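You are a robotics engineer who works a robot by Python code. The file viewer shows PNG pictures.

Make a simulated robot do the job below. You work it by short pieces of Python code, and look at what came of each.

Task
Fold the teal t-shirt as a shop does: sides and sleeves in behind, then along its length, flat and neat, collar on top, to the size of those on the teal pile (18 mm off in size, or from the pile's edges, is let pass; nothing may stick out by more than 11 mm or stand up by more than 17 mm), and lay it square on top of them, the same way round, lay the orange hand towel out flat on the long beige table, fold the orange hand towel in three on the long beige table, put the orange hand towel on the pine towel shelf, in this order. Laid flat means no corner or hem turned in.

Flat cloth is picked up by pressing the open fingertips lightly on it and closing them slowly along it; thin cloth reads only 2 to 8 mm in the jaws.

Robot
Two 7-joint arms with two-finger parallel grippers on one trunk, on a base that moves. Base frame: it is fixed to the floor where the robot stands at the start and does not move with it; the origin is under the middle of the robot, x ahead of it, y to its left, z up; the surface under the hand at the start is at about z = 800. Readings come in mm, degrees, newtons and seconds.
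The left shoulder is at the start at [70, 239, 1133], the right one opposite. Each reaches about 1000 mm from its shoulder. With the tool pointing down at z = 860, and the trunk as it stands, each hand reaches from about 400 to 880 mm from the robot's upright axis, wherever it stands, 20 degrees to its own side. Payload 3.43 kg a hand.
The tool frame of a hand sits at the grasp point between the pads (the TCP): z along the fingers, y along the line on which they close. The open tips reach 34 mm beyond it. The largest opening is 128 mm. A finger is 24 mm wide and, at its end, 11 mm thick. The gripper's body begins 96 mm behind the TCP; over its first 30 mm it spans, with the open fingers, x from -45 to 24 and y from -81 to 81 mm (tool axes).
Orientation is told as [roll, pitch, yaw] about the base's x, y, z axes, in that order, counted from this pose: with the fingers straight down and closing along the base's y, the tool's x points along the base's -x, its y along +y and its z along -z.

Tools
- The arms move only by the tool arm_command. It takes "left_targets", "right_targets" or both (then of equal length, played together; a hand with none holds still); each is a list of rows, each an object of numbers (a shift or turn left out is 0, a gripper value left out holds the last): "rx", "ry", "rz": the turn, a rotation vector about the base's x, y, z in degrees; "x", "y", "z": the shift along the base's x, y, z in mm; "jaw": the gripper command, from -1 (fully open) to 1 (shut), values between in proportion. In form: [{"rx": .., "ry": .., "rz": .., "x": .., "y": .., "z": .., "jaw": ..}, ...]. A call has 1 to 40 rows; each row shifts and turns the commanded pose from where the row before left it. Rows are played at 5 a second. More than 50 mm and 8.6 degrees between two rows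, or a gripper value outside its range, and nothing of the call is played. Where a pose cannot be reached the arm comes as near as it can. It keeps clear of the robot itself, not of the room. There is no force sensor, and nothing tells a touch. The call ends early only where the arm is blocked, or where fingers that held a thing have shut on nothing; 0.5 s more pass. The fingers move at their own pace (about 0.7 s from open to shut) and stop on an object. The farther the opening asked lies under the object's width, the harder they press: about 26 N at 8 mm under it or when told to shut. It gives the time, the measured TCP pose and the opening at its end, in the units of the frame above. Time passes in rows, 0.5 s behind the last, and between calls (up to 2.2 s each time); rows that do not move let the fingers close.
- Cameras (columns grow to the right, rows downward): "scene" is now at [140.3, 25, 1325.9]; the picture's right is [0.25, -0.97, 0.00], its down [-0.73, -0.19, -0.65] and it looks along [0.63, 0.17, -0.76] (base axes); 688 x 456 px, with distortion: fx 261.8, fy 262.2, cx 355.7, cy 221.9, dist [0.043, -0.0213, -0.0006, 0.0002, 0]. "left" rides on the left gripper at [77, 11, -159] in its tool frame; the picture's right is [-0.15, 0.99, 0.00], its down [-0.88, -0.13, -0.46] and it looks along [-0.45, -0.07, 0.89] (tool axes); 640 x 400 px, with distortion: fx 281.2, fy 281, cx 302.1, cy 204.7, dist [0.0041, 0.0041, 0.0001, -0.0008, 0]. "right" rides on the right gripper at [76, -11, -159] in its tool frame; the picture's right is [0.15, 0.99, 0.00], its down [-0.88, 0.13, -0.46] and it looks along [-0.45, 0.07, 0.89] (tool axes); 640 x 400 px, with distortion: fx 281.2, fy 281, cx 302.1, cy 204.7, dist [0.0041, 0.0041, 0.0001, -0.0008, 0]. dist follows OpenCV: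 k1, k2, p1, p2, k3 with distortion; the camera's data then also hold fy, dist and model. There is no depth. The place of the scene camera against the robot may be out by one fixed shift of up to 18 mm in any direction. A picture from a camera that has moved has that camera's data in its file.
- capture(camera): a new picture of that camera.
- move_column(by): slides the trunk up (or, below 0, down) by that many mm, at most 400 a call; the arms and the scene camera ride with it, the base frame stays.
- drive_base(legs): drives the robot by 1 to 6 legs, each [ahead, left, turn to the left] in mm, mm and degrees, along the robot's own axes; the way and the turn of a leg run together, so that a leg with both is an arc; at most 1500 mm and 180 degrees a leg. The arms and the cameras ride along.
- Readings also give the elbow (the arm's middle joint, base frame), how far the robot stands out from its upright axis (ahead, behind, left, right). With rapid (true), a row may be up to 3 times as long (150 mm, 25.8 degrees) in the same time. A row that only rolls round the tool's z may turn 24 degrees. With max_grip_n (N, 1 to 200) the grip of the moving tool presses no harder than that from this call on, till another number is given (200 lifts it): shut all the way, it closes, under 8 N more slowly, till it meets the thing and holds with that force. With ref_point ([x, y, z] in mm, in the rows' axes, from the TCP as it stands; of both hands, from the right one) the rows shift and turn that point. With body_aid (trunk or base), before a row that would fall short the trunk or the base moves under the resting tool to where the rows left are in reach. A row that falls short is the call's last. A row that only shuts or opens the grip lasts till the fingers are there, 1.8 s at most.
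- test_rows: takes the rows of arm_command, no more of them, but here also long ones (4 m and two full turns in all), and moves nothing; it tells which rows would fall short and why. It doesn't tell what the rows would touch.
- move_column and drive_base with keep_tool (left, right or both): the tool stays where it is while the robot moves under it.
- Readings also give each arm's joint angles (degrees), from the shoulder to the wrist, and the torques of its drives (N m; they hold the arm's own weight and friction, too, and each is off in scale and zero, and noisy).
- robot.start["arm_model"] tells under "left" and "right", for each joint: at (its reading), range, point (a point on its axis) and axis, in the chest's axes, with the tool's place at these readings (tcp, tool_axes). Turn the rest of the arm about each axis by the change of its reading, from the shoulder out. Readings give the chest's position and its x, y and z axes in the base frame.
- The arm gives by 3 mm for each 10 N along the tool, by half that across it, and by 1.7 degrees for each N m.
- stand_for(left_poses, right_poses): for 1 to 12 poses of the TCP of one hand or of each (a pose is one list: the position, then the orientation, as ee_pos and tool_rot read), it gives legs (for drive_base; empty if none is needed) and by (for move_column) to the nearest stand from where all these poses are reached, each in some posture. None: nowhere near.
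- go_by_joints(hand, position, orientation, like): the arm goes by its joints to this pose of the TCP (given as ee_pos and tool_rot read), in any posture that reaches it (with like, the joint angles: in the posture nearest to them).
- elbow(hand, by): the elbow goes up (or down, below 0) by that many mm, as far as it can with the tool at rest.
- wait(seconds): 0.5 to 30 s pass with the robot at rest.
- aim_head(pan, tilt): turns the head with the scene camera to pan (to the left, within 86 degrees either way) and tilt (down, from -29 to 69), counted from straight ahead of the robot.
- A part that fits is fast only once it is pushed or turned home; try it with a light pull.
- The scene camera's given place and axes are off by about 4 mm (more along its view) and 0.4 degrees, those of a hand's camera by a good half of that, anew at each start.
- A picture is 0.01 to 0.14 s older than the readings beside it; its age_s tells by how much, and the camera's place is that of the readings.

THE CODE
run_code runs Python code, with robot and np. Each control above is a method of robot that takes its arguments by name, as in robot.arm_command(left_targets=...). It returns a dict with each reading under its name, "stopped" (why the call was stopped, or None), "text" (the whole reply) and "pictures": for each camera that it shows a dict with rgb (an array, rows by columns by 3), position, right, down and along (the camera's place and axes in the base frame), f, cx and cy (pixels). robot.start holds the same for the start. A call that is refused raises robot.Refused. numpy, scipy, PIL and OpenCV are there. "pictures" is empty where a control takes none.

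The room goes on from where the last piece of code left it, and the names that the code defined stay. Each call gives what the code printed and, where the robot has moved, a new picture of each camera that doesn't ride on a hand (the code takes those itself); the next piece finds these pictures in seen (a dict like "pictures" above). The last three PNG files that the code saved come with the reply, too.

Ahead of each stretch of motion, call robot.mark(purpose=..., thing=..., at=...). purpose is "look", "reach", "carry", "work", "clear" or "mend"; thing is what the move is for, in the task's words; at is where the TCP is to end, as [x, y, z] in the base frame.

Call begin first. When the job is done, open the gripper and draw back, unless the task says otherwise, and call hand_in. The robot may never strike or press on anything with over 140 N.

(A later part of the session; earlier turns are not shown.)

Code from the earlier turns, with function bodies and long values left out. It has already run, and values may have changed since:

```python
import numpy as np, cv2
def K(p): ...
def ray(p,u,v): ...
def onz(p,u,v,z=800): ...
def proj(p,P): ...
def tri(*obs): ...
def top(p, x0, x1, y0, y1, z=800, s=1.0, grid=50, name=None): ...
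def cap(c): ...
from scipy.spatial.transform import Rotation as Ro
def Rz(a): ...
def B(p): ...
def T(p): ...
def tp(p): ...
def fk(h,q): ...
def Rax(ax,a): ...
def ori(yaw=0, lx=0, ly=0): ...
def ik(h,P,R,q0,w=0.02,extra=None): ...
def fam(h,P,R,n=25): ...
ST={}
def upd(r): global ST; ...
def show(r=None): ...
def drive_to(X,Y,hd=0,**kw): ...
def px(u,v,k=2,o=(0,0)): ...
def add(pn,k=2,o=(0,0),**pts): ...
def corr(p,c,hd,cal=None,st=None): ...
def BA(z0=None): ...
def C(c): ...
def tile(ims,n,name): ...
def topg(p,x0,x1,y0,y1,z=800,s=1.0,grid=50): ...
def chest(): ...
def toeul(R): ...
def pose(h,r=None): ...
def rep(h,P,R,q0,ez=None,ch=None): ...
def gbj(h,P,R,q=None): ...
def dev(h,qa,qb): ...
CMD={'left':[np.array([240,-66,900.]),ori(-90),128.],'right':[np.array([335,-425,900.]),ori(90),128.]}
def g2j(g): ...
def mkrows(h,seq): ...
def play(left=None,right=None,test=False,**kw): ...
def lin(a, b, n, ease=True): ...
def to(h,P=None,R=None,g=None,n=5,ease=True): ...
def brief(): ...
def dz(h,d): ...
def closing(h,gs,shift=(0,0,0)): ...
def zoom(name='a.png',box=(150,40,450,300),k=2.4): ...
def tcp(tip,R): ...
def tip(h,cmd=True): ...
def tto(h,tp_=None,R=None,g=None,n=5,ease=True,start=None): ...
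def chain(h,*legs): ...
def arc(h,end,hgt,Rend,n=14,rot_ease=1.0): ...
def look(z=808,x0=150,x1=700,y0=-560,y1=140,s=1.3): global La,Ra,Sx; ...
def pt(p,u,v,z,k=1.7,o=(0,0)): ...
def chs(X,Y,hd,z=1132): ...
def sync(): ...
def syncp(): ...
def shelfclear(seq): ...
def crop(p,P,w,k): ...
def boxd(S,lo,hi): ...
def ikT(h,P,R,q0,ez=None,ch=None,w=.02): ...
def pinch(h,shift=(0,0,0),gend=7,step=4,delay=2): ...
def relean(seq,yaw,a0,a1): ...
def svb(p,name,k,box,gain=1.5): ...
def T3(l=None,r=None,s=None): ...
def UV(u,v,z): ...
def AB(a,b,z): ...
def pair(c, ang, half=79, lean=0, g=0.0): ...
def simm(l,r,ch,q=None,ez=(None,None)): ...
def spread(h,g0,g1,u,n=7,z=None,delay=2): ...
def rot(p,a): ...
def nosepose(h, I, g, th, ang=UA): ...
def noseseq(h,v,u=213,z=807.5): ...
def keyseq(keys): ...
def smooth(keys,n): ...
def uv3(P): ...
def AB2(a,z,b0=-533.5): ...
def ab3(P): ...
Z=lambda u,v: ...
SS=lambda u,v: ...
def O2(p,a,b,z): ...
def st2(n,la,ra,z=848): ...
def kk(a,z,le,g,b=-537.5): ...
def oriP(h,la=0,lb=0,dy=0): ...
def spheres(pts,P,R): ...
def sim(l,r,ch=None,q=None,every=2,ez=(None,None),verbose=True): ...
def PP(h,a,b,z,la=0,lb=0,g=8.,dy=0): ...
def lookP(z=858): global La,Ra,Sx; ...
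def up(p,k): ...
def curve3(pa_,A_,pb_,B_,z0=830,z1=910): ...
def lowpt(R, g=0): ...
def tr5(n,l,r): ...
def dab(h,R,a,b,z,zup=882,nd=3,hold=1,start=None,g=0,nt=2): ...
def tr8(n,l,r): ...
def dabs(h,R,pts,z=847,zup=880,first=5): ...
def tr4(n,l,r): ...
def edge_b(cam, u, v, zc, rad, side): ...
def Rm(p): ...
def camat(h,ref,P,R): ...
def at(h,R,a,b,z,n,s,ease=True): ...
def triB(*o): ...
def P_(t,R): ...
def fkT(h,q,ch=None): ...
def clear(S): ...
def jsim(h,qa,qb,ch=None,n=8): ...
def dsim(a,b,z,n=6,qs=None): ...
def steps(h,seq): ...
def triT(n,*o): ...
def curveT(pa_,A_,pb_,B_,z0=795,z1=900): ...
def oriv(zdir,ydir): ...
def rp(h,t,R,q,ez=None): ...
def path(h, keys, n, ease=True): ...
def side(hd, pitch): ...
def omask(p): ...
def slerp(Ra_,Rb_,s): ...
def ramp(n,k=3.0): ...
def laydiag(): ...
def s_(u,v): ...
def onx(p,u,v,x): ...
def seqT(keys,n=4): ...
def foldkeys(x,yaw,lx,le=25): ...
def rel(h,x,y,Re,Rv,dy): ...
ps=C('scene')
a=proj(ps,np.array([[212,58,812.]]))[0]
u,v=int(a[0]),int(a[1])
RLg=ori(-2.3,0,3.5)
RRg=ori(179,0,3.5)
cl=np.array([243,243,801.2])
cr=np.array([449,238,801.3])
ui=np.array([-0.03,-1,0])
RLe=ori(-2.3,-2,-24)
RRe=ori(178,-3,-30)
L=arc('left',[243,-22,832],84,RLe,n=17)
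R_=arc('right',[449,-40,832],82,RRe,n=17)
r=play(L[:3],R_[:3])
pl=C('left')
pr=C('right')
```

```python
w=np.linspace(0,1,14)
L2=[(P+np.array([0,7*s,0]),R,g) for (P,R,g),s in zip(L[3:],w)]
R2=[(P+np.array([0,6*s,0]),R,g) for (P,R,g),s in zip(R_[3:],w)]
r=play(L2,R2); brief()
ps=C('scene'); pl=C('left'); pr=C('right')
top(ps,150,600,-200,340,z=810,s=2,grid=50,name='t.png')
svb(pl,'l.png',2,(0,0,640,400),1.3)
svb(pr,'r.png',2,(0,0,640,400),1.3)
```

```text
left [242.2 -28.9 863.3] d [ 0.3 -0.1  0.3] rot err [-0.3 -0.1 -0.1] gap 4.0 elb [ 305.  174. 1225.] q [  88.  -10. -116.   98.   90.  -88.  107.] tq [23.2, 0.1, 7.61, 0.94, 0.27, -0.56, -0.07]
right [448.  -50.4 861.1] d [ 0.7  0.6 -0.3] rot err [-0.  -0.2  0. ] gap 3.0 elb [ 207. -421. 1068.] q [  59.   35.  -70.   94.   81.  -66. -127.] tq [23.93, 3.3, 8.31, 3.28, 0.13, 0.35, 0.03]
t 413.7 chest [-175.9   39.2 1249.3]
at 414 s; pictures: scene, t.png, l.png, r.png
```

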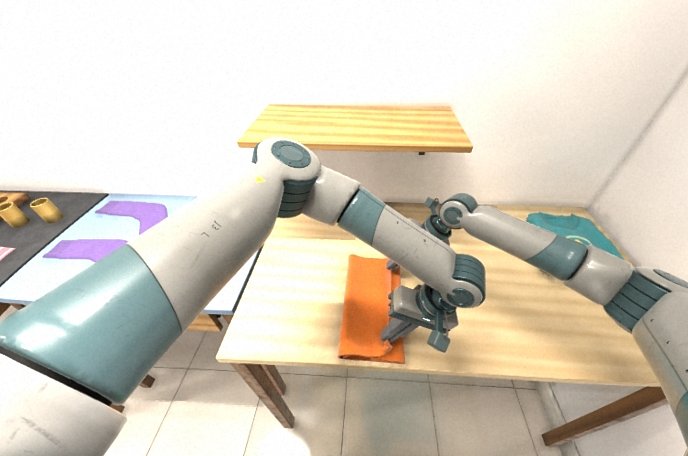

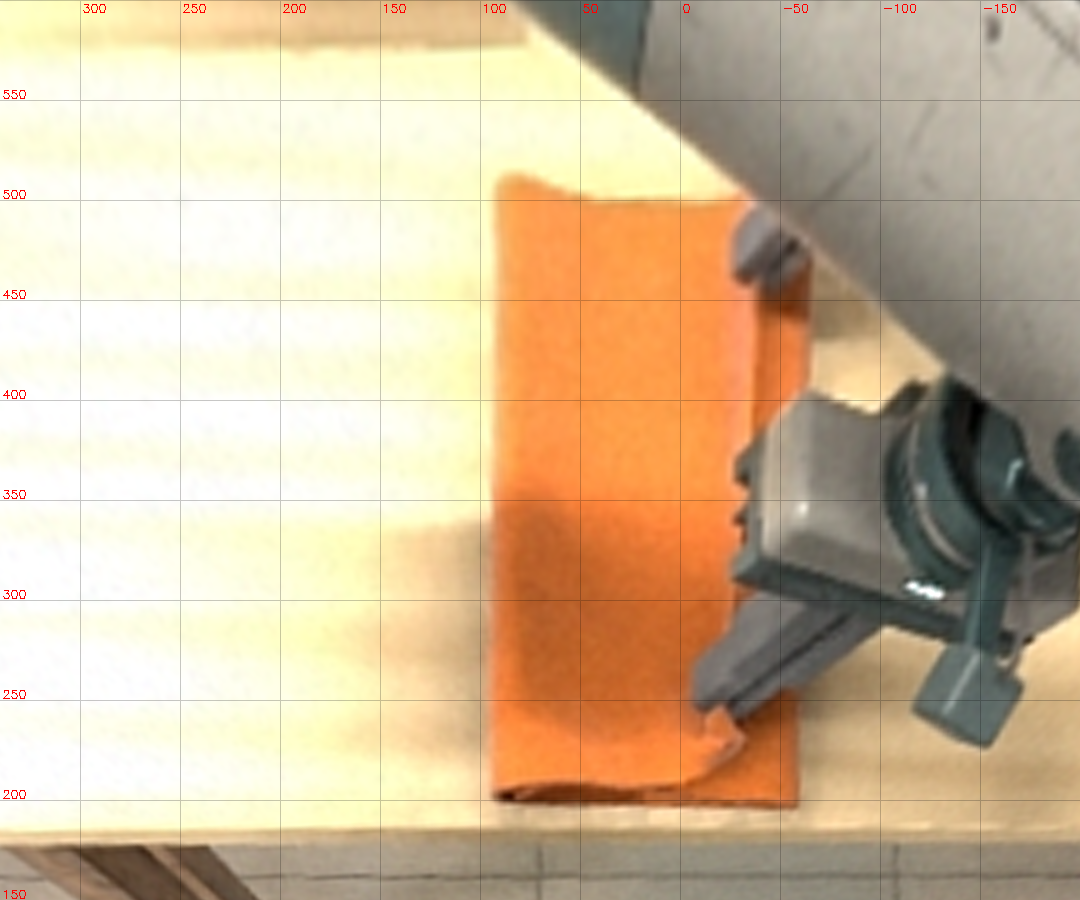

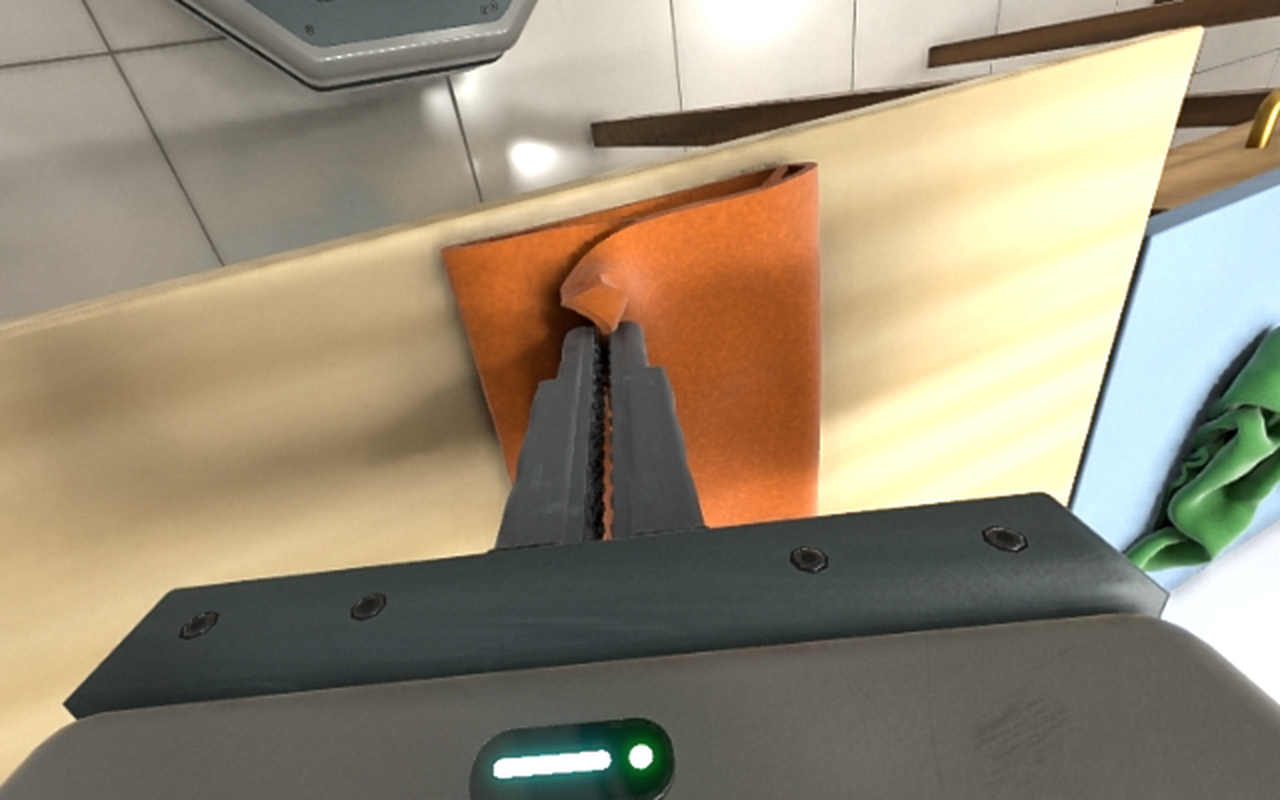

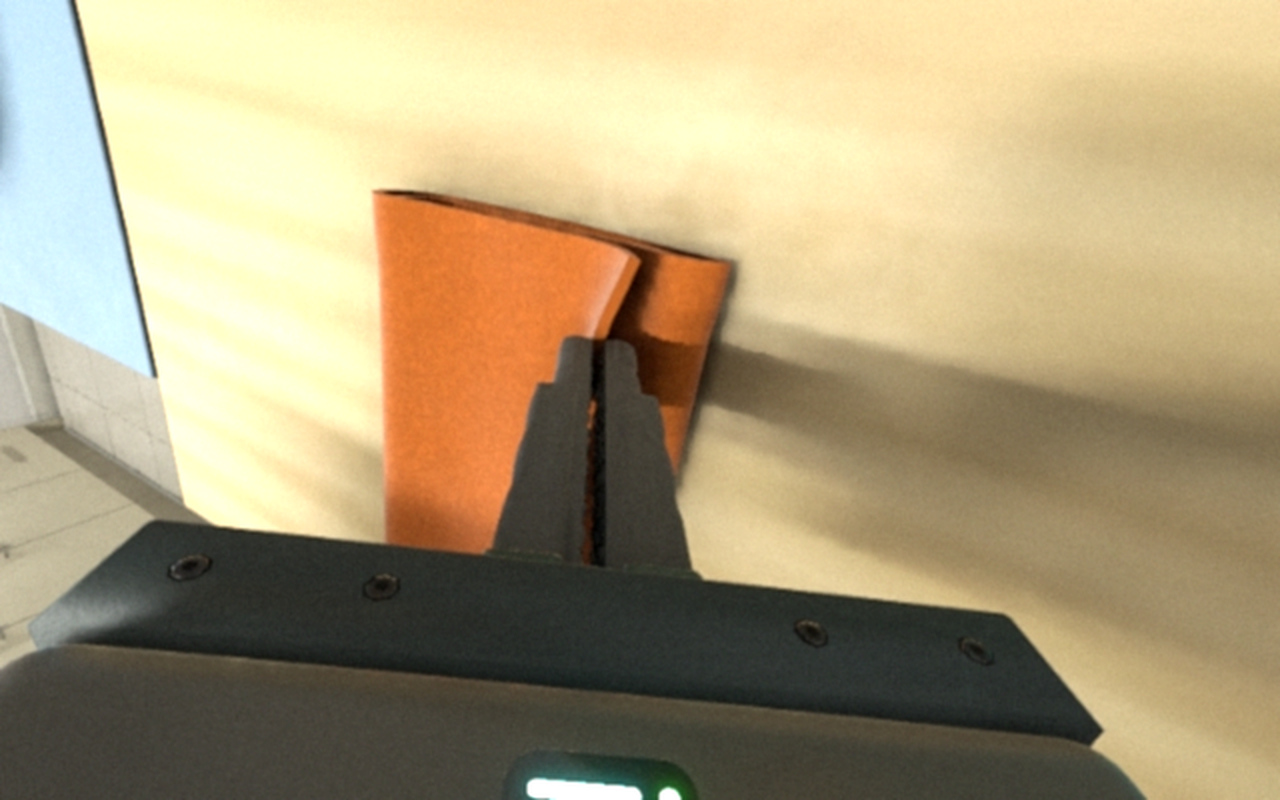

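```python
RL3=ori(-2.3,-2,-30); RR3=ori(178,-3,-34)
RLv=ori(-2,0,-5); RRv=ori(178,0,-5)
def rel2(h,x,y,R3,Rv,yend):
    return chain(h,dict(tp_=np.array([x,y,829]),R=R3,n=3),dict(tp_=np.array([x,y-2,829]),g=26,n=1),dict(tp_=np.array([x,y-8,830]),n=2),dict(tp_=np.array([x,y-24,820]),R=Rv,n=4,ease=False),dict(tp_=np.array([x,yend,816]),n=3),dict(tp_=np.array([x,yend+6,848]),g=44,n=4))
L=rel2('left',240,-30,RL3,RLv,-66); R_=rel2('right',449,-40,RR3,RRv,-70)
print(steps('left',L),steps('right',R_)); q=sim(L,R_,every=5)
r=play(L,R_); brief()
ps=C('scene'); pl=C('left'); pr=C('right')
top(ps,150,600,-200,340,z=812,s=2,grid=50,name='t.png')
svb(pl,'l.png',3,(200,40,560,280),1.4)
svb(pr,'r.png',3,(80,40,440,280),1.4)
```

```text
(np.float64(10.0), np.float64(6.3)) (np.float64(10.0), np.float64(7.3))
0  l q[88, -12, -116, 96, 91, -90, 106] e0 el[305, 160, 1221] r q[58, 35, -70, 93, 82, -66, -129] e0 el[208, -426, 1064] rw/bw/shelf/arms/table [306, 264, 97, 100, 93]
5  l q[87, -17, -117, 89, 94, -93, 104] e0 el[292, 124, 1213] r q[57, 37, -68, 93, 85, -64, -133] e0 el[196, -438, 1059] rw/bw/shelf/arms/table [295, 264, 102, 87, 86]
10  l q[85, -2, -111, 105, 81, -76, 107] e0 el[316, 229, 1200] r q[68, 27, -80, 90, 72, -85, -117] e0 el[259, -369, 1102] rw/bw/shelf/arms/table [356, 254, 71, 101, 121]
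15  l q[87, -2, -109, 105, 83, -78, 107] e0 el[318, 228, 1215] r q[69, 27, -79, 91, 74, -87, -116] e0 el[262, -371, 1113] rw/bw/shelf/arms/table [354, 254, 61, 100, 144]
16  l q[87, -2, -108, 106, 84, -78, 107] e0 el[318, 229, 1219] r q[70, 27, -79, 91, 74, -87, -116] e0 el[264, -370, 1116] rw/bw/shelf/arms/table [354, 254, 59, 100, 150]
left [240.6 -62.5 881.6] d [ 0.6  0.5 -0.3] rot err [-0.1  0.2 -0.2] gap 43.9 elb [ 315.  230. 1224.] q [  88.   -2. -109.  106.   84.  -77.  107.] tq [23.69, -0.08, 7.91, 1.1, 0.12, -0.23, -0.1]
right [449.8 -66.8 881.5] d [ 0.8  0.2 -0.4] rot err [ 0.2 -0.1  0.2] gap 44.2 elb [ 259. -370. 1118.] q [  70.   28.  -79.   92.   74.  -87. -116.] tq [26.02, 1.23, 8.58, 2.31, 0.07, -0.17, -0.04]
t 417.7 chest [-175.7   39.6 1249.5]
at 418 s; pictures: scene, t.png, l.png, r.png
```

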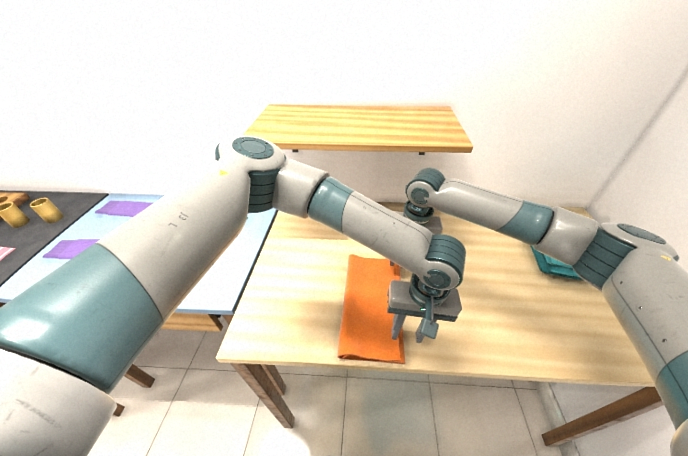

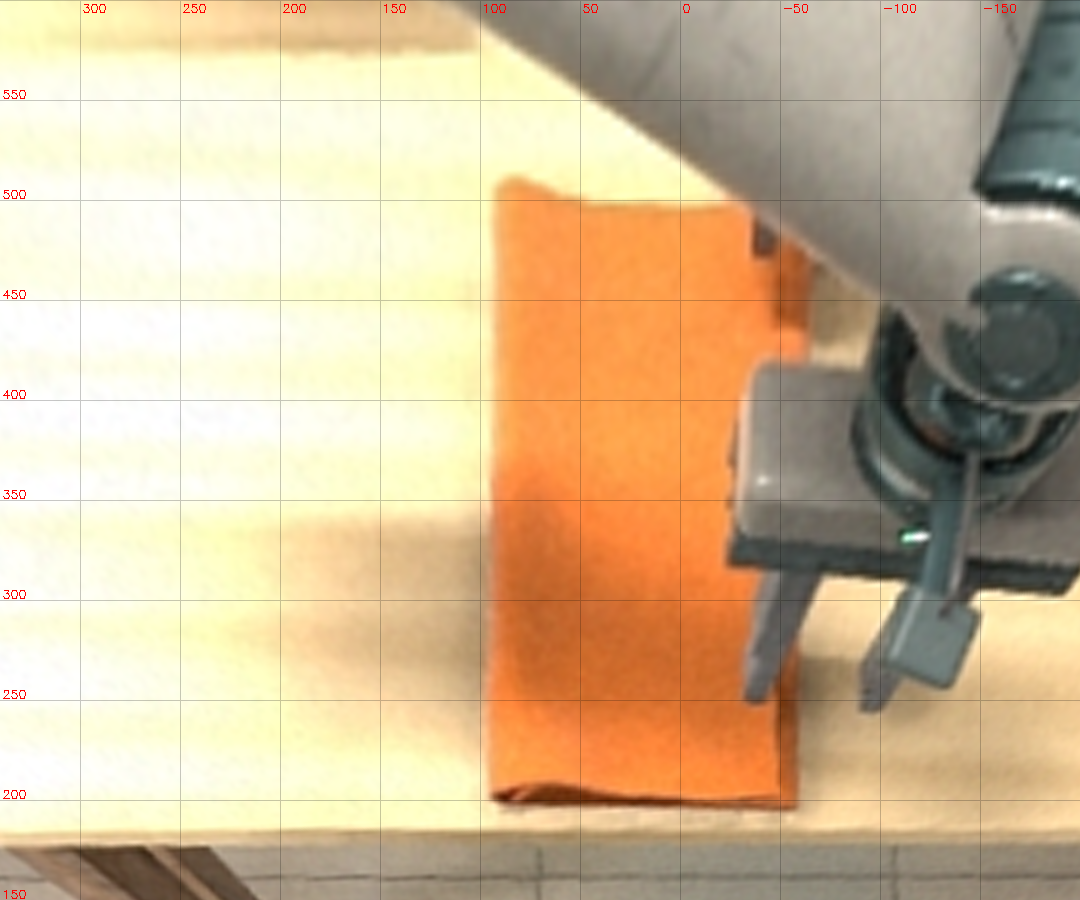

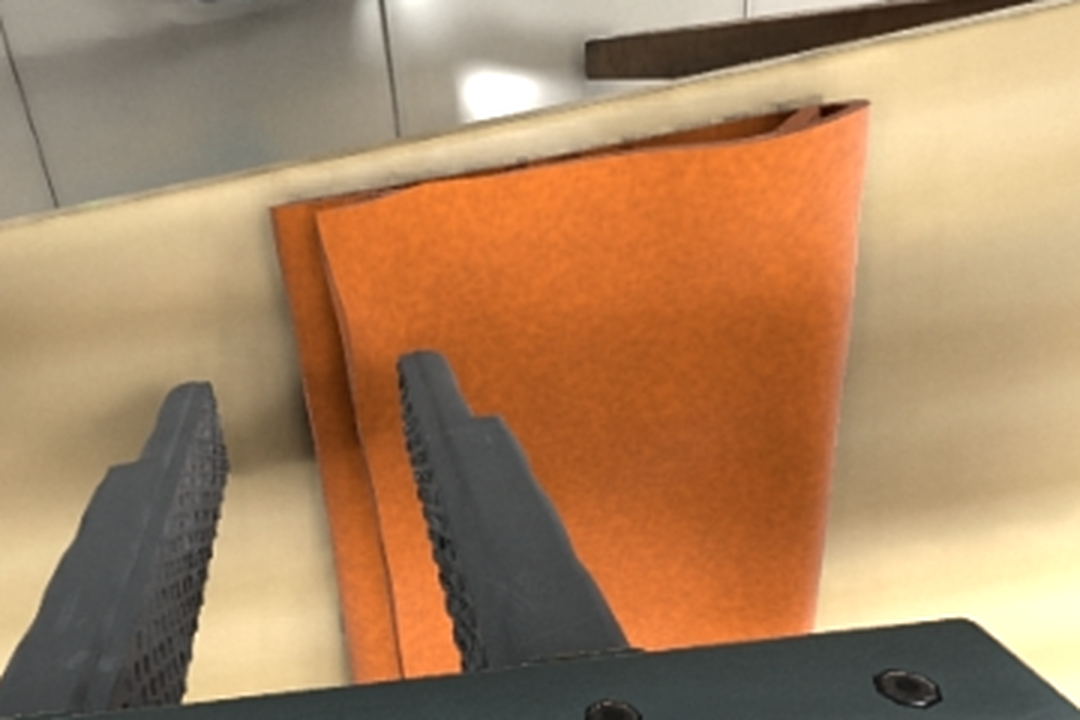

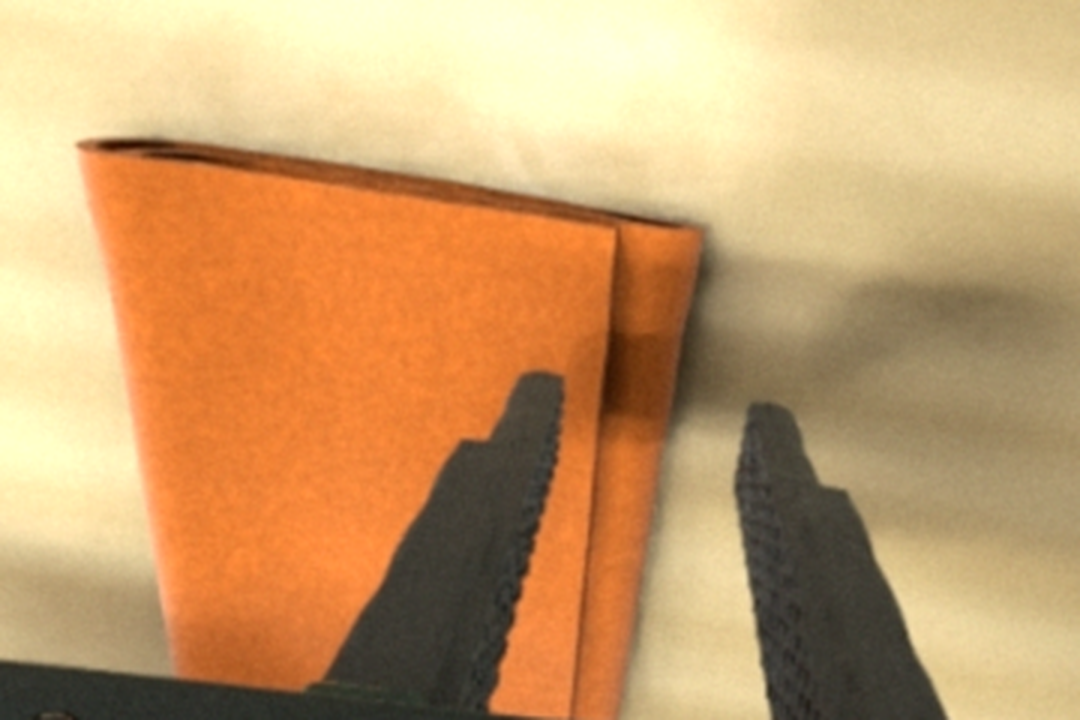

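```python
upd(robot.wait(seconds=1.0))
ps=C('scene'); pl=C('left'); pr=C('right')
top(pl,180,320,-100,110,z=811,s=5,grid=10,name='t0.png')
top(pr,380,520,-100,110,z=811,s=5,grid=10,name='t1.png')
print(pl['position'],pr['position'],ps['position'])
```

```text
[ 164.81862051  -61.66853826 1042.49999213] [ 531.33538617  -73.18553769 1044.58156898] [ -36.62458504   32.87394647 1452.5868611 ]
at 419 s; pictures: scene, t0.png, t1.png
```

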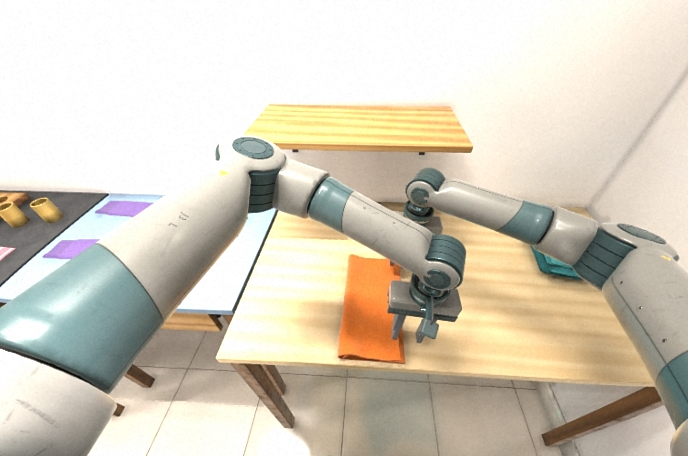

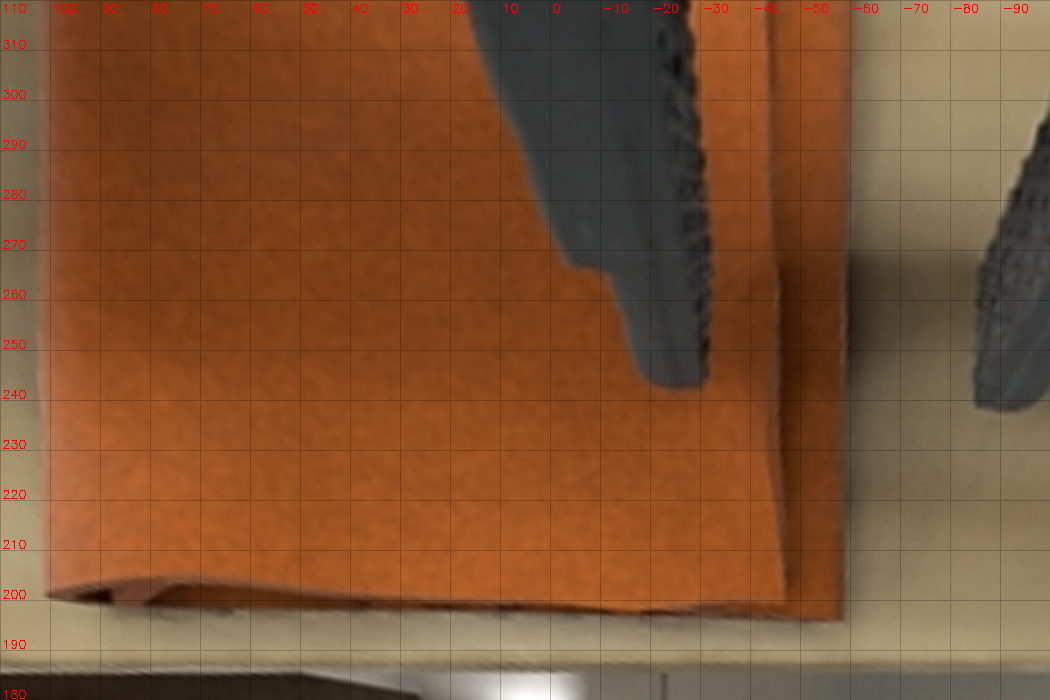

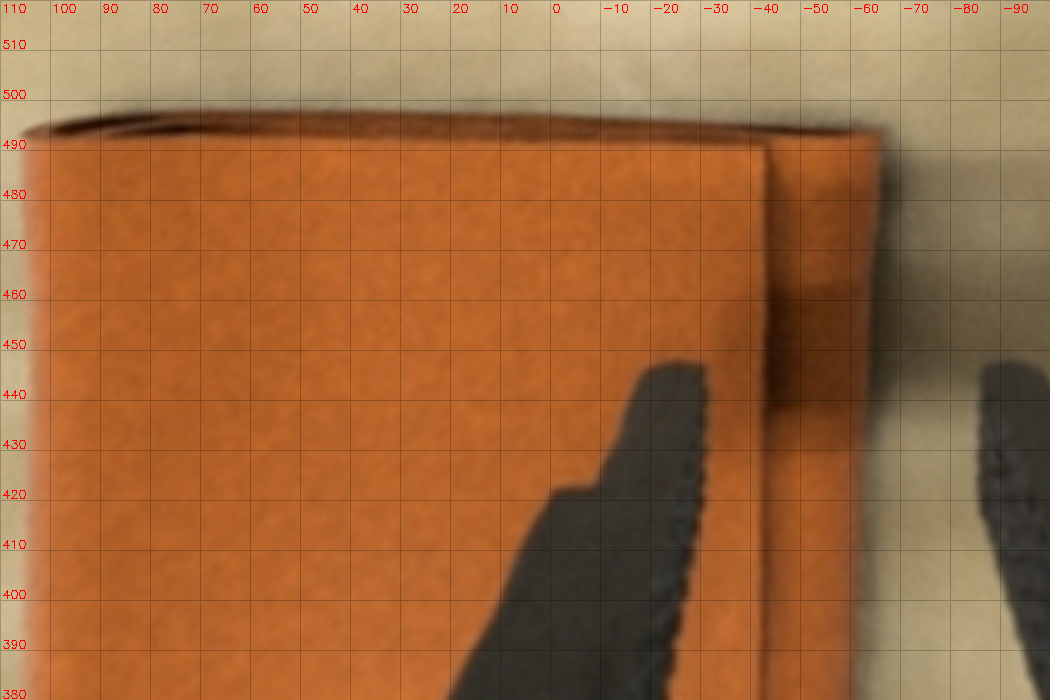

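```python
def nosepose(I,yaw,th,g):
    R=ori(yaw,0,-th); u=np.array([0,np.cos(np.radians(th)),np.sin(np.radians(th))])
    return (tcp(np.array(I,float)-u*g/2,R),R,g)
IL=np.array([247,-24,809.5]); IR=np.array([446.5,-21,809.5])
a=nosepose(IL,-1,10,42); b=nosepose(IR,178.5,8.7,50)
robot.mark(purpose='reach',thing='orange hand towel',at=B(a[0]).tolist())
ta=a[0]+34*a[1][:,2]; tb=b[0]+34*b[1][:,2]
L=chain('left',dict(tp_=ta+[0,0,18],R=a[1],g=42,n=3),dict(tp_=ta,n=3))
R_=chain('right',dict(tp_=tb+[0,0,18],R=b[1],g=50,n=3),dict(tp_=tb,n=3))
r=play(L,R_); brief()
pl=C('left'); pr=C('right')
svb(pl,'l.png',5,(210,90,410,230),1.5)
svb(pr,'r.png',5,(200,90,400,230),1.5)
print({k:v for k,v in ST.items() if k not in('text','pictures') and ('col' in k or 'trunk' in k)})
```

```text
left [247.1 -50.8 840.4] d [ 0.1 -0.2  1.1] rot err [ 0.   0.2 -0.2] gap 40.9 elb [ 311.  215. 1203.] q [  86.   -5. -113.  101.   84.  -78.  106.] tq [22.01, -1.24, 6.54, 1.01, 0.01, -0.19, -0.11]
right [447.3 -50.  839.9] d [0.8 0.9 0.6] rot err [ 0.2 -0.3 -0.3] gap 50.2 elb [ 251. -364. 1090.] q [  65.   27.  -79.   90.   72.  -82. -118.] tq [23.38, 1.18, 7.55, 2.36, 0.0, 0.03, -0.07]
t 420.4 chest [-176.3   39.5 1249.5]
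{'trunk travel left (down, up)': [-730.0, 210.0]}
at 420 s; pictures: scene, l.png, r.png
```

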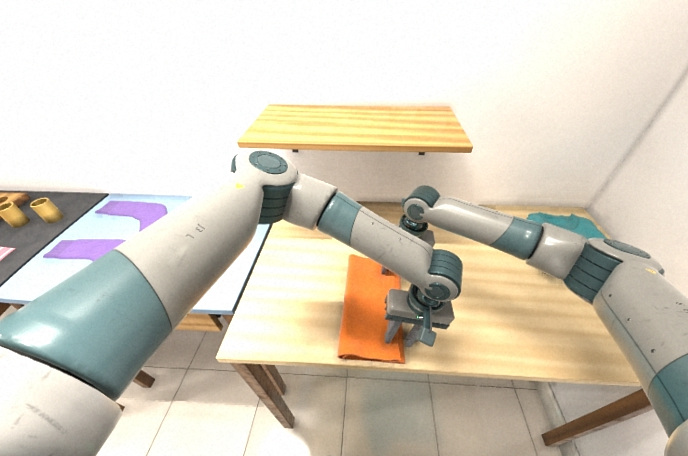

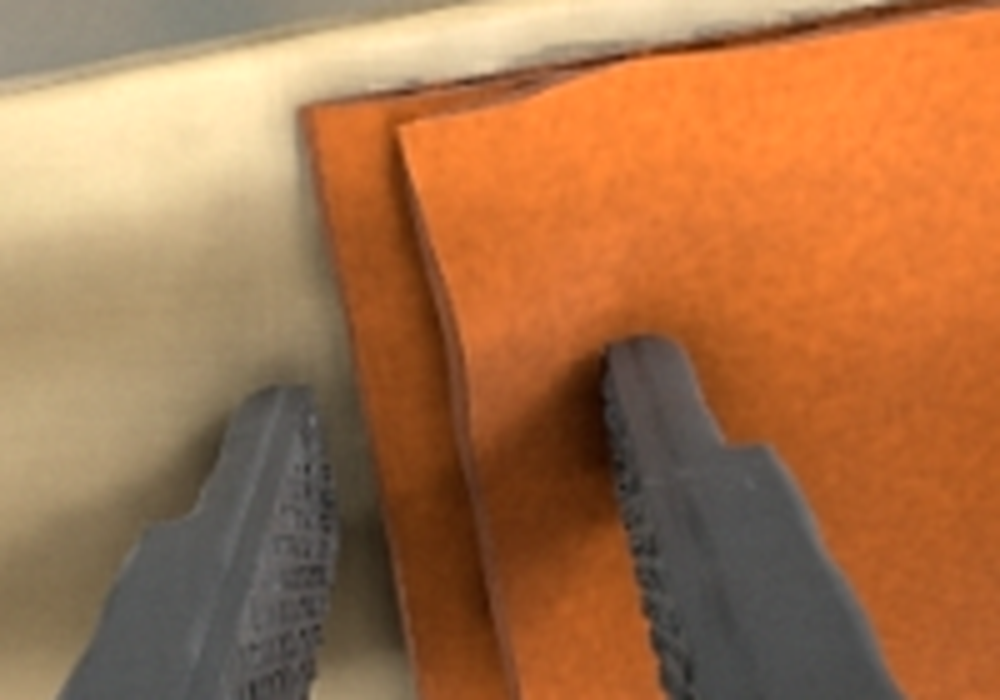

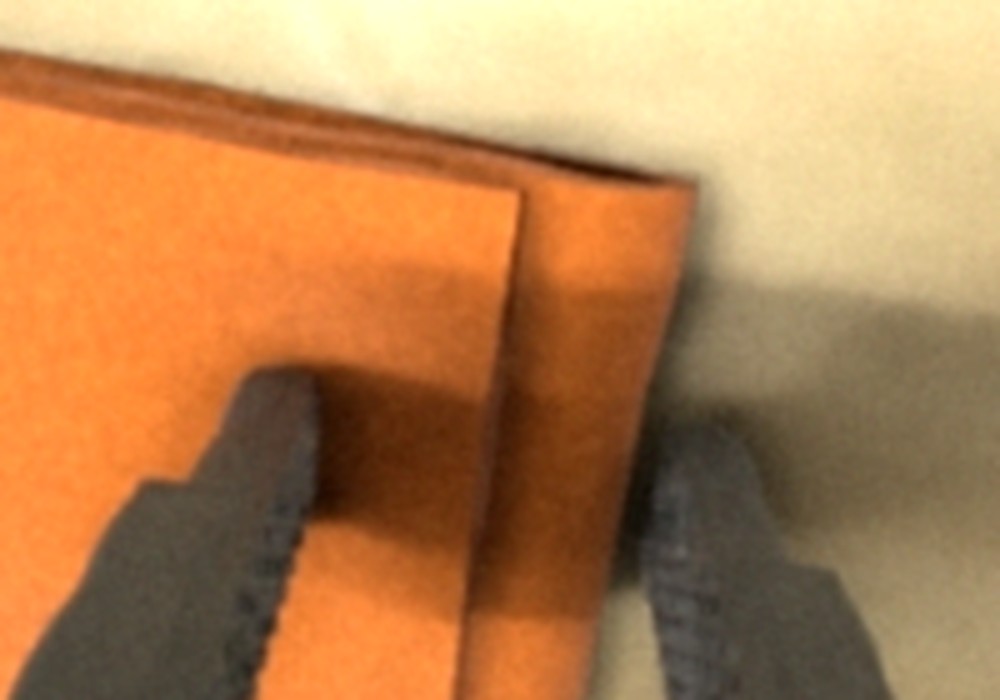

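```python
def noseclose(I,yaw,th0,th1,g0,n=7,delay=2):
    gs=list(np.linspace(g0,15,n+1)[1:])+[12,11.9,11.8,11.7]
    ths=list(np.linspace(th0,th1,n+1)[1:])+[th1]*4
    jaw=[g0]*delay+[float(g) for g in gs[:n]]+[0.,0.]
    return [nosepose(I,yaw,t,g)[:2]+(j,) for t,g,j in zip(ths,gs,jaw)]
L=noseclose(IL,-1,10,14,42); R_=noseclose(IR+[0,0,-0.5],178.5,8.7,13.5,50)
r=play(L,R_); brief()
pl=C('left'); pr=C('right')
svb(pl,'l.png',5,(210,90,410,230),1.5)
svb(pr,'r.png',5,(200,90,400,230),1.5)
svb(C('scene'),'s0.png',6,(320,240,470,380),0.9)
```

```text
left [247.  -38.1 842.2] d [ 0.  -0.2  1.1] rot err [ 0.2  0.3 -0.2] gap 8.6 elb [ 311.  208. 1207.] q [  86.   -6. -114.  100.   86.  -81.  106.] tq [21.72, -0.86, 6.27, 1.28, 0.29, -0.14, -0.04]
right [447.1 -33.9 842.6] d [0.6 0.7 1.9] rot err [0.2 0.2 0.1] gap 8.6 elb [ 248. -364. 1083.] q [  64.   27.  -77.   89.   74.  -79. -120.] tq [22.46, 1.76, 6.5, 1.75, -0.39, 0.12, -0.04]
t 427.7 chest [-176.9   39.5 1249.4]
at 428 s; pictures: scene, l.png, r.png, s0.png
```

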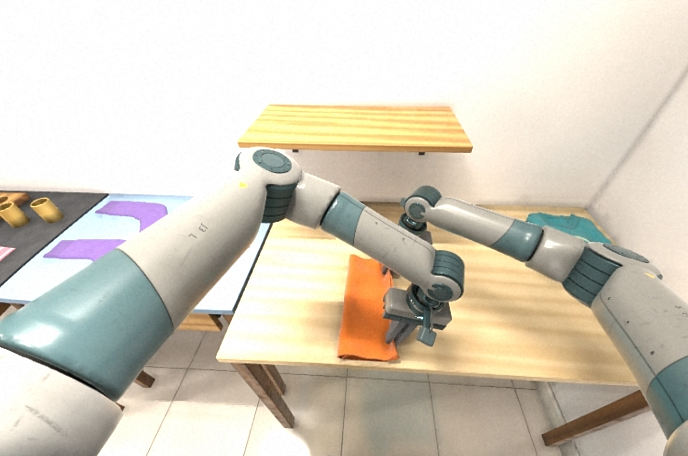

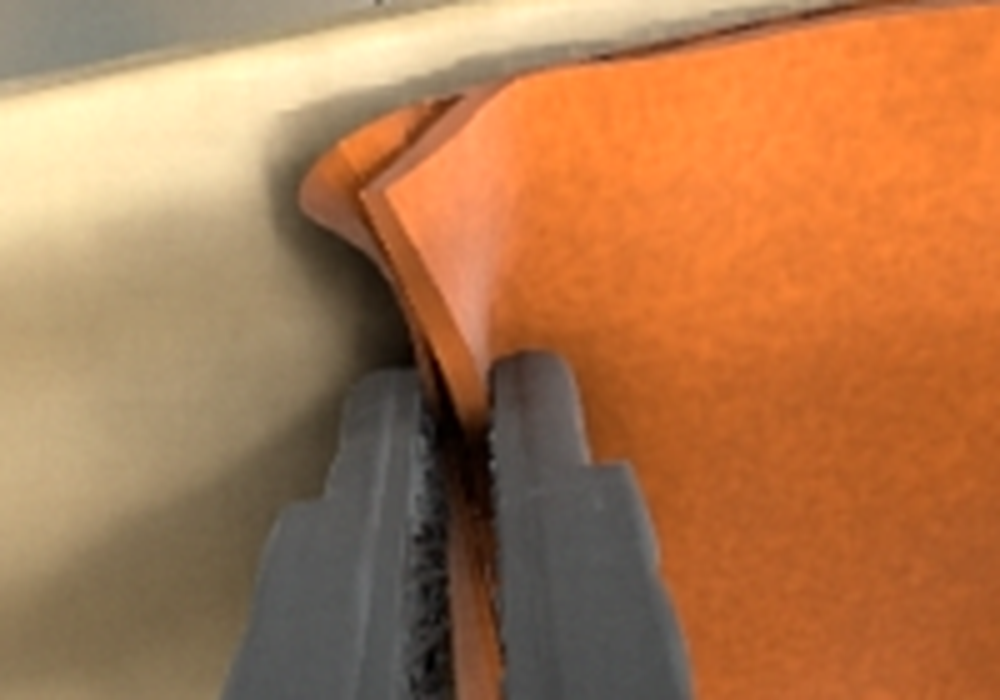

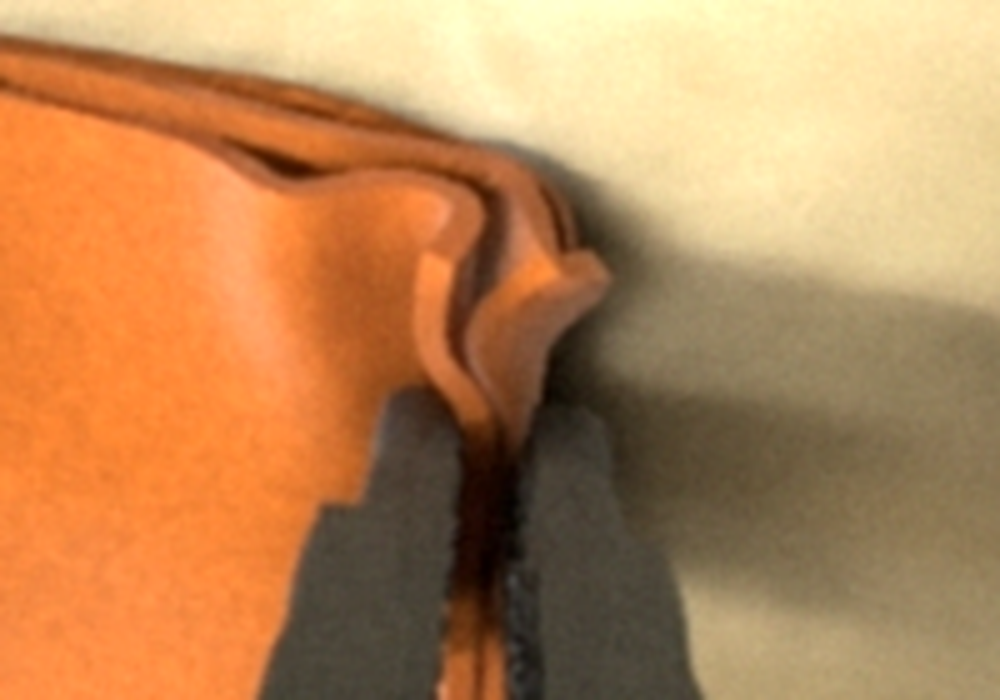

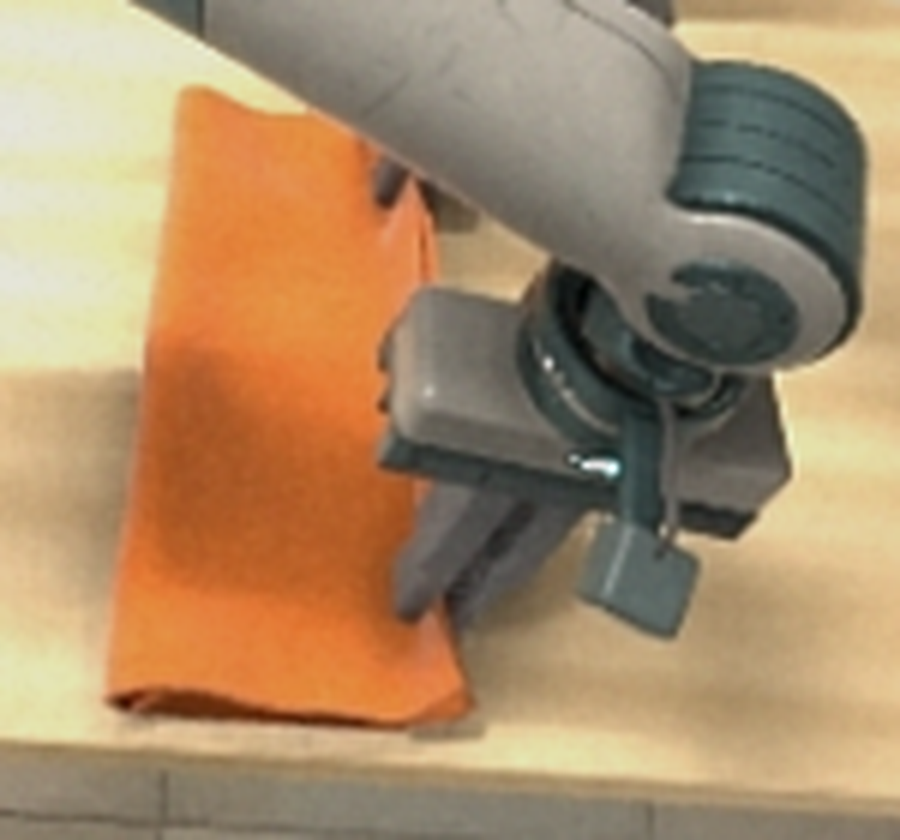

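```python
tl,tr=tip('left'),tip('right'); c0=(tl+tr)/2; dl,dr=tl-c0,tr-c0; print(c0,dl)
def pair(c,ph,le,lx=0):
    Z=Rz(ph); X=Ro.from_rotvec(np.radians([0,lx,0])).as_matrix()
    return (np.array(c,float)+Z@dl, X@Z@ori(-1,0,-le),0),(np.array(c,float)+Z@dr, X@Z@ori(178.5,0,-le),0)
def pairpath(keys,n):
    from scipy.interpolate import PchipInterpolator
    K_=np.array(keys,float); d=np.maximum(np.linalg.norm(np.diff(K_[:,:3],axis=0),axis=1)/30,np.abs(np.diff(K_[:,3]))/6)
    s=np.r_[0,np.cumsum(d)]; s/=s[-1]
    v=np.minimum(1,np.minimum(np.arange(n)+1,n-np.arange(n))/3.0); t=np.clip(np.cumsum(v)/v.sum(),0,1)
    Q=PchipInterpolator(s,K_)(t); L=[];R=[]
    for k in Q:
        a,b=pair(k[:3],k[3],k[4],k[5]); L.append((tcp(a[0],a[1]),a[1],0)); R.append((tcp(b[0],b[1]),b[1],0))
    return L,R
k1=[[*c0,0,14,0],[343,-5,870,-6,10,-3],[345,35,950,-28,10,-6],[370,55,1050,-65,15,-4],[400,65,1150,-90,25,0]]
L,R_=pairpath(k1,24)
print(steps('left',L),steps('right',R_)); q=sim(L,R_,every=3)
k2=[[400,65,1350,-90,25,0],[600,65,1350,-90,35,0],[742,65,1332,-90,40,0]]
L2,R2=pairpath(k2,14)
k3=[[742,65,1332,-90,40,0],[722,65,1302,-90,40,0],[660,65,1238,-90,42,0],[607,65,1190,-90,45,0]]
L3,R3=pairpath(k3,12)
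q2=sim(L2+L3,R2+R3,ch=chs(-176,40,0,1449),q=q,every=3)
r=play(L,R_,test=True)
```

```text
[346.75       -28.18229702 807.85955077] [-99.75        -1.49393298   0.22520614]
(np.float64(24.3), np.float64(5.0)) (np.float64(21.7), np.float64(5.0))
0  l q[87, -4, -114, 102, 85, -80, 107] e0 el[315, 214, 1211] r q[64, 27, -77, 90, 73, -79, -118] e0 el[251, -365, 1083] rw/bw/shelf/arms/table [359, 259, 81, 86, 108]
3  l q[92, 2, -111, 114, 83, -80, 107] e0 el[321, 258, 1256] r q[69, 26, -76, 96, 71, -85, -106] e0 el[265, -358, 1110] rw/bw/shelf/arms/table [365, 275, 65, 105, 166]
6  l q[99, 8, -110, 124, 83, -82, 98] e0 el[317, 305, 1305] r q[71, 26, -74, 102, 70, -89, -88] e0 el[271, -360, 1127] rw/bw/shelf/arms/table [364, 298, 44, 107, 214]
9  l q[104, 14, -109, 130, 84, -82, 82] e0 el[304, 353, 1344] r q[73, 26, -71, 107, 69, -94, -71] e0 el[273, -364, 1142] rw/bw/shelf/arms/table [361, 324, 64, 107, 255]
12  l q[108, 20, -108, 131, 85, -82, 64] e0 el[288, 391, 1371] r q[74, 27, -68, 111, 70, -98, -56] e0 el[274, -371, 1154] rw/bw/shelf/arms/table [355, 350, 92, 107, 279]
15  l q[112, 24, -107, 131, 86, -82, 45] e0 el[269, 424, 1393] r q[76, 27, -65, 115, 70, -102, -41] e0 el[275, -373, 1166] rw/bw/shelf/arms/table [353, 360, 101, 107, 291]
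18  l q[116, 29, -106, 128, 87, -82, 25] e0 el[247, 457, 1412] r q[79, 26, -63, 118, 71, -108, -25] e0 el[283, -366, 1188] rw/bw/shelf/arms/table [361, 371, 123, 107, 310]
21  l q[119, 33, -103, 124, 88, -81, 4] e0 el[223, 485, 1427] r q[84, 23, -61, 119, 72, -115, -8] e0 el[295, -345, 1223] rw/bw/shelf/arms/table [380, 384, 142, 107, 340]
23  l q[120, 35, -102, 122, 88, -80, -4] e0 el[216, 494, 1430] r q[88, 23, -63, 118, 74, -115, -2] e0 el[297, -341, 1251] rw/bw/shelf/arms/table [384, 388, 144, 107, 366]
0  l q[120, 34, -102, 122, 88, -80, -3] e0 el[223, 494, 1629] r q[88, 23, -63, 119, 74, -115, -3] e0 el[304, -342, 1452] rw/bw/shelf/arms/table [383, 380, 245, 107, 567]
3  l q[117, 33, -104, 112, 82, -76, -10] e0 el[237, 482, 1616] r q[89, 23, -66, 109, 65, -108, -13] e0 el[304, -342, 1452] rw/bw/shelf/arms/table [382, 315, 210, 107, 569]
6  l q[114, 29, -106, 99, 78, -72, -18] e0 el[257, 460, 1601] r q[89, 21, -69, 96, 58, -99, -23] e0 el[308, -329, 1454] rw/bw/shelf/arms/table [393, 237, 196, 107, 572]
9  l q[110, 24, -106, 84, 76, -66, -26] e0 el[279, 426, 1581] r q[89, 18, -71, 80, 54, -89, -32] e0 el[316, -301, 1456] rw/bw/shelf/arms/table [418, 153, 191, 107, 574]
12  l q[105, 19, -106, 67, 76, -60, -36] e0 el[301, 384, 1553] r q[89, 12, -72, 62, 51, -79, -41] e0 el[323, -259, 1455] rw/bw/shelf/arms/table [456, 79, 178, 107, 575]
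15  l q[104, 19, -106, 68, 74, -59, -34] e0 el[302, 387, 1544] r q[88, 12, -73, 64, 50, -78, -39] e0 el[323, -263, 1444] rw/bw/shelf/arms/table [452, 80, 159, 107, 559]
18  l q[103, 23, -108, 80, 66, -59, -23] e0 el[297, 416, 1530] r q[83, 17, -74, 76, 46, -80, -32] e0 el[315, -296, 1410] rw/bw/shelf/arms/table [422, 118, 114, 107, 513]
21  l q[100, 26, -109, 92, 56, -61, -11] e0 el[290, 441, 1511] r q[79, 21, -76, 89, 41, -81, -24] e0 el[303, -324, 1377] rw/bw/shelf/arms/table [397, 161, 72, 107, 468]
24  l q[97, 29, -110, 102, 45, -64, -1] e0 el[286, 458, 1488] r q[74, 24, -78, 98, 34, -83, -17] e0 el[290, -343, 1347] rw/bw/shelf/arms/table [379, 201, 36, 107, 427]
25  l q[97, 29, -111, 103, 44, -65, 0] e0 el[286, 460, 1485] r q[74, 24, -78, 99, 33, -84, -16] e0 el[289, -345, 1344] rw/bw/shelf/arms/table [377, 207, 32, 107, 422]
every row is in reach
at 428 s; pictures: scene
```

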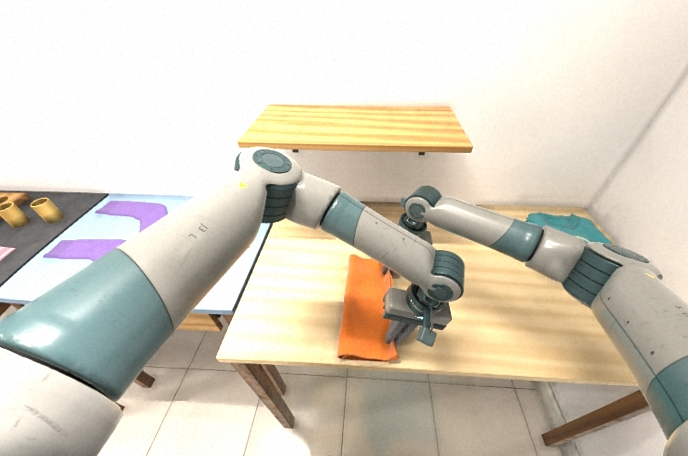

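```python
k1=[[*c0,0,14,0],[343,-5,870,-6,10,-3],[345,35,950,-28,12,-6],[375,55,1050,-65,21,-4],[420,62,1150,-90,32,0]]
L,R_=pairpath(k1,24)
print(steps('left',L),steps('right',R_))
robot.mark(purpose='carry',thing='orange hand towel',at=B(L3[-1][0]).tolist())
r=play(L[:7],R_[:7]); brief()
pl=C('left'); pr=C('right')
svb(pl,'l.png',4,(210,60,490,250),1.5)
svb(pr,'r.png',4,(150,60,430,250),1.5)
svb(C('scene'),'s0.png',6,(310,220,470,380),0.9)
```

```text
(np.float64(24.8), np.float64(5.1)) (np.float64(21.7), np.float64(5.1))
left [244.1  46.  954.3] d [ 0.5 -0.   0.2] rot err [-0.1  0.1 -0. ] gap 7.9 elb [ 314.  300. 1308.] q [  99.    7. -110.  124.   84.  -82.   98.] tq [23.09, 0.51, 6.87, -0.04, -0.01, -0.45, -0.12]
right [434.  -13.4 953.6] d [ 0.2  0.8 -0. ] rot err [-0.  -0.1  0.1] gap 7.3 elb [ 267. -364. 1132.] q [ 71.  27. -74. 104.  70. -88. -88.] tq [25.47, 1.51, 9.05, 2.08, -0.28, 0.1, 0.08]
t 429.7 chest [-175.8   40.1 1249.7]
at 430 s; pictures: scene, l.png, r.png, s0.png
```

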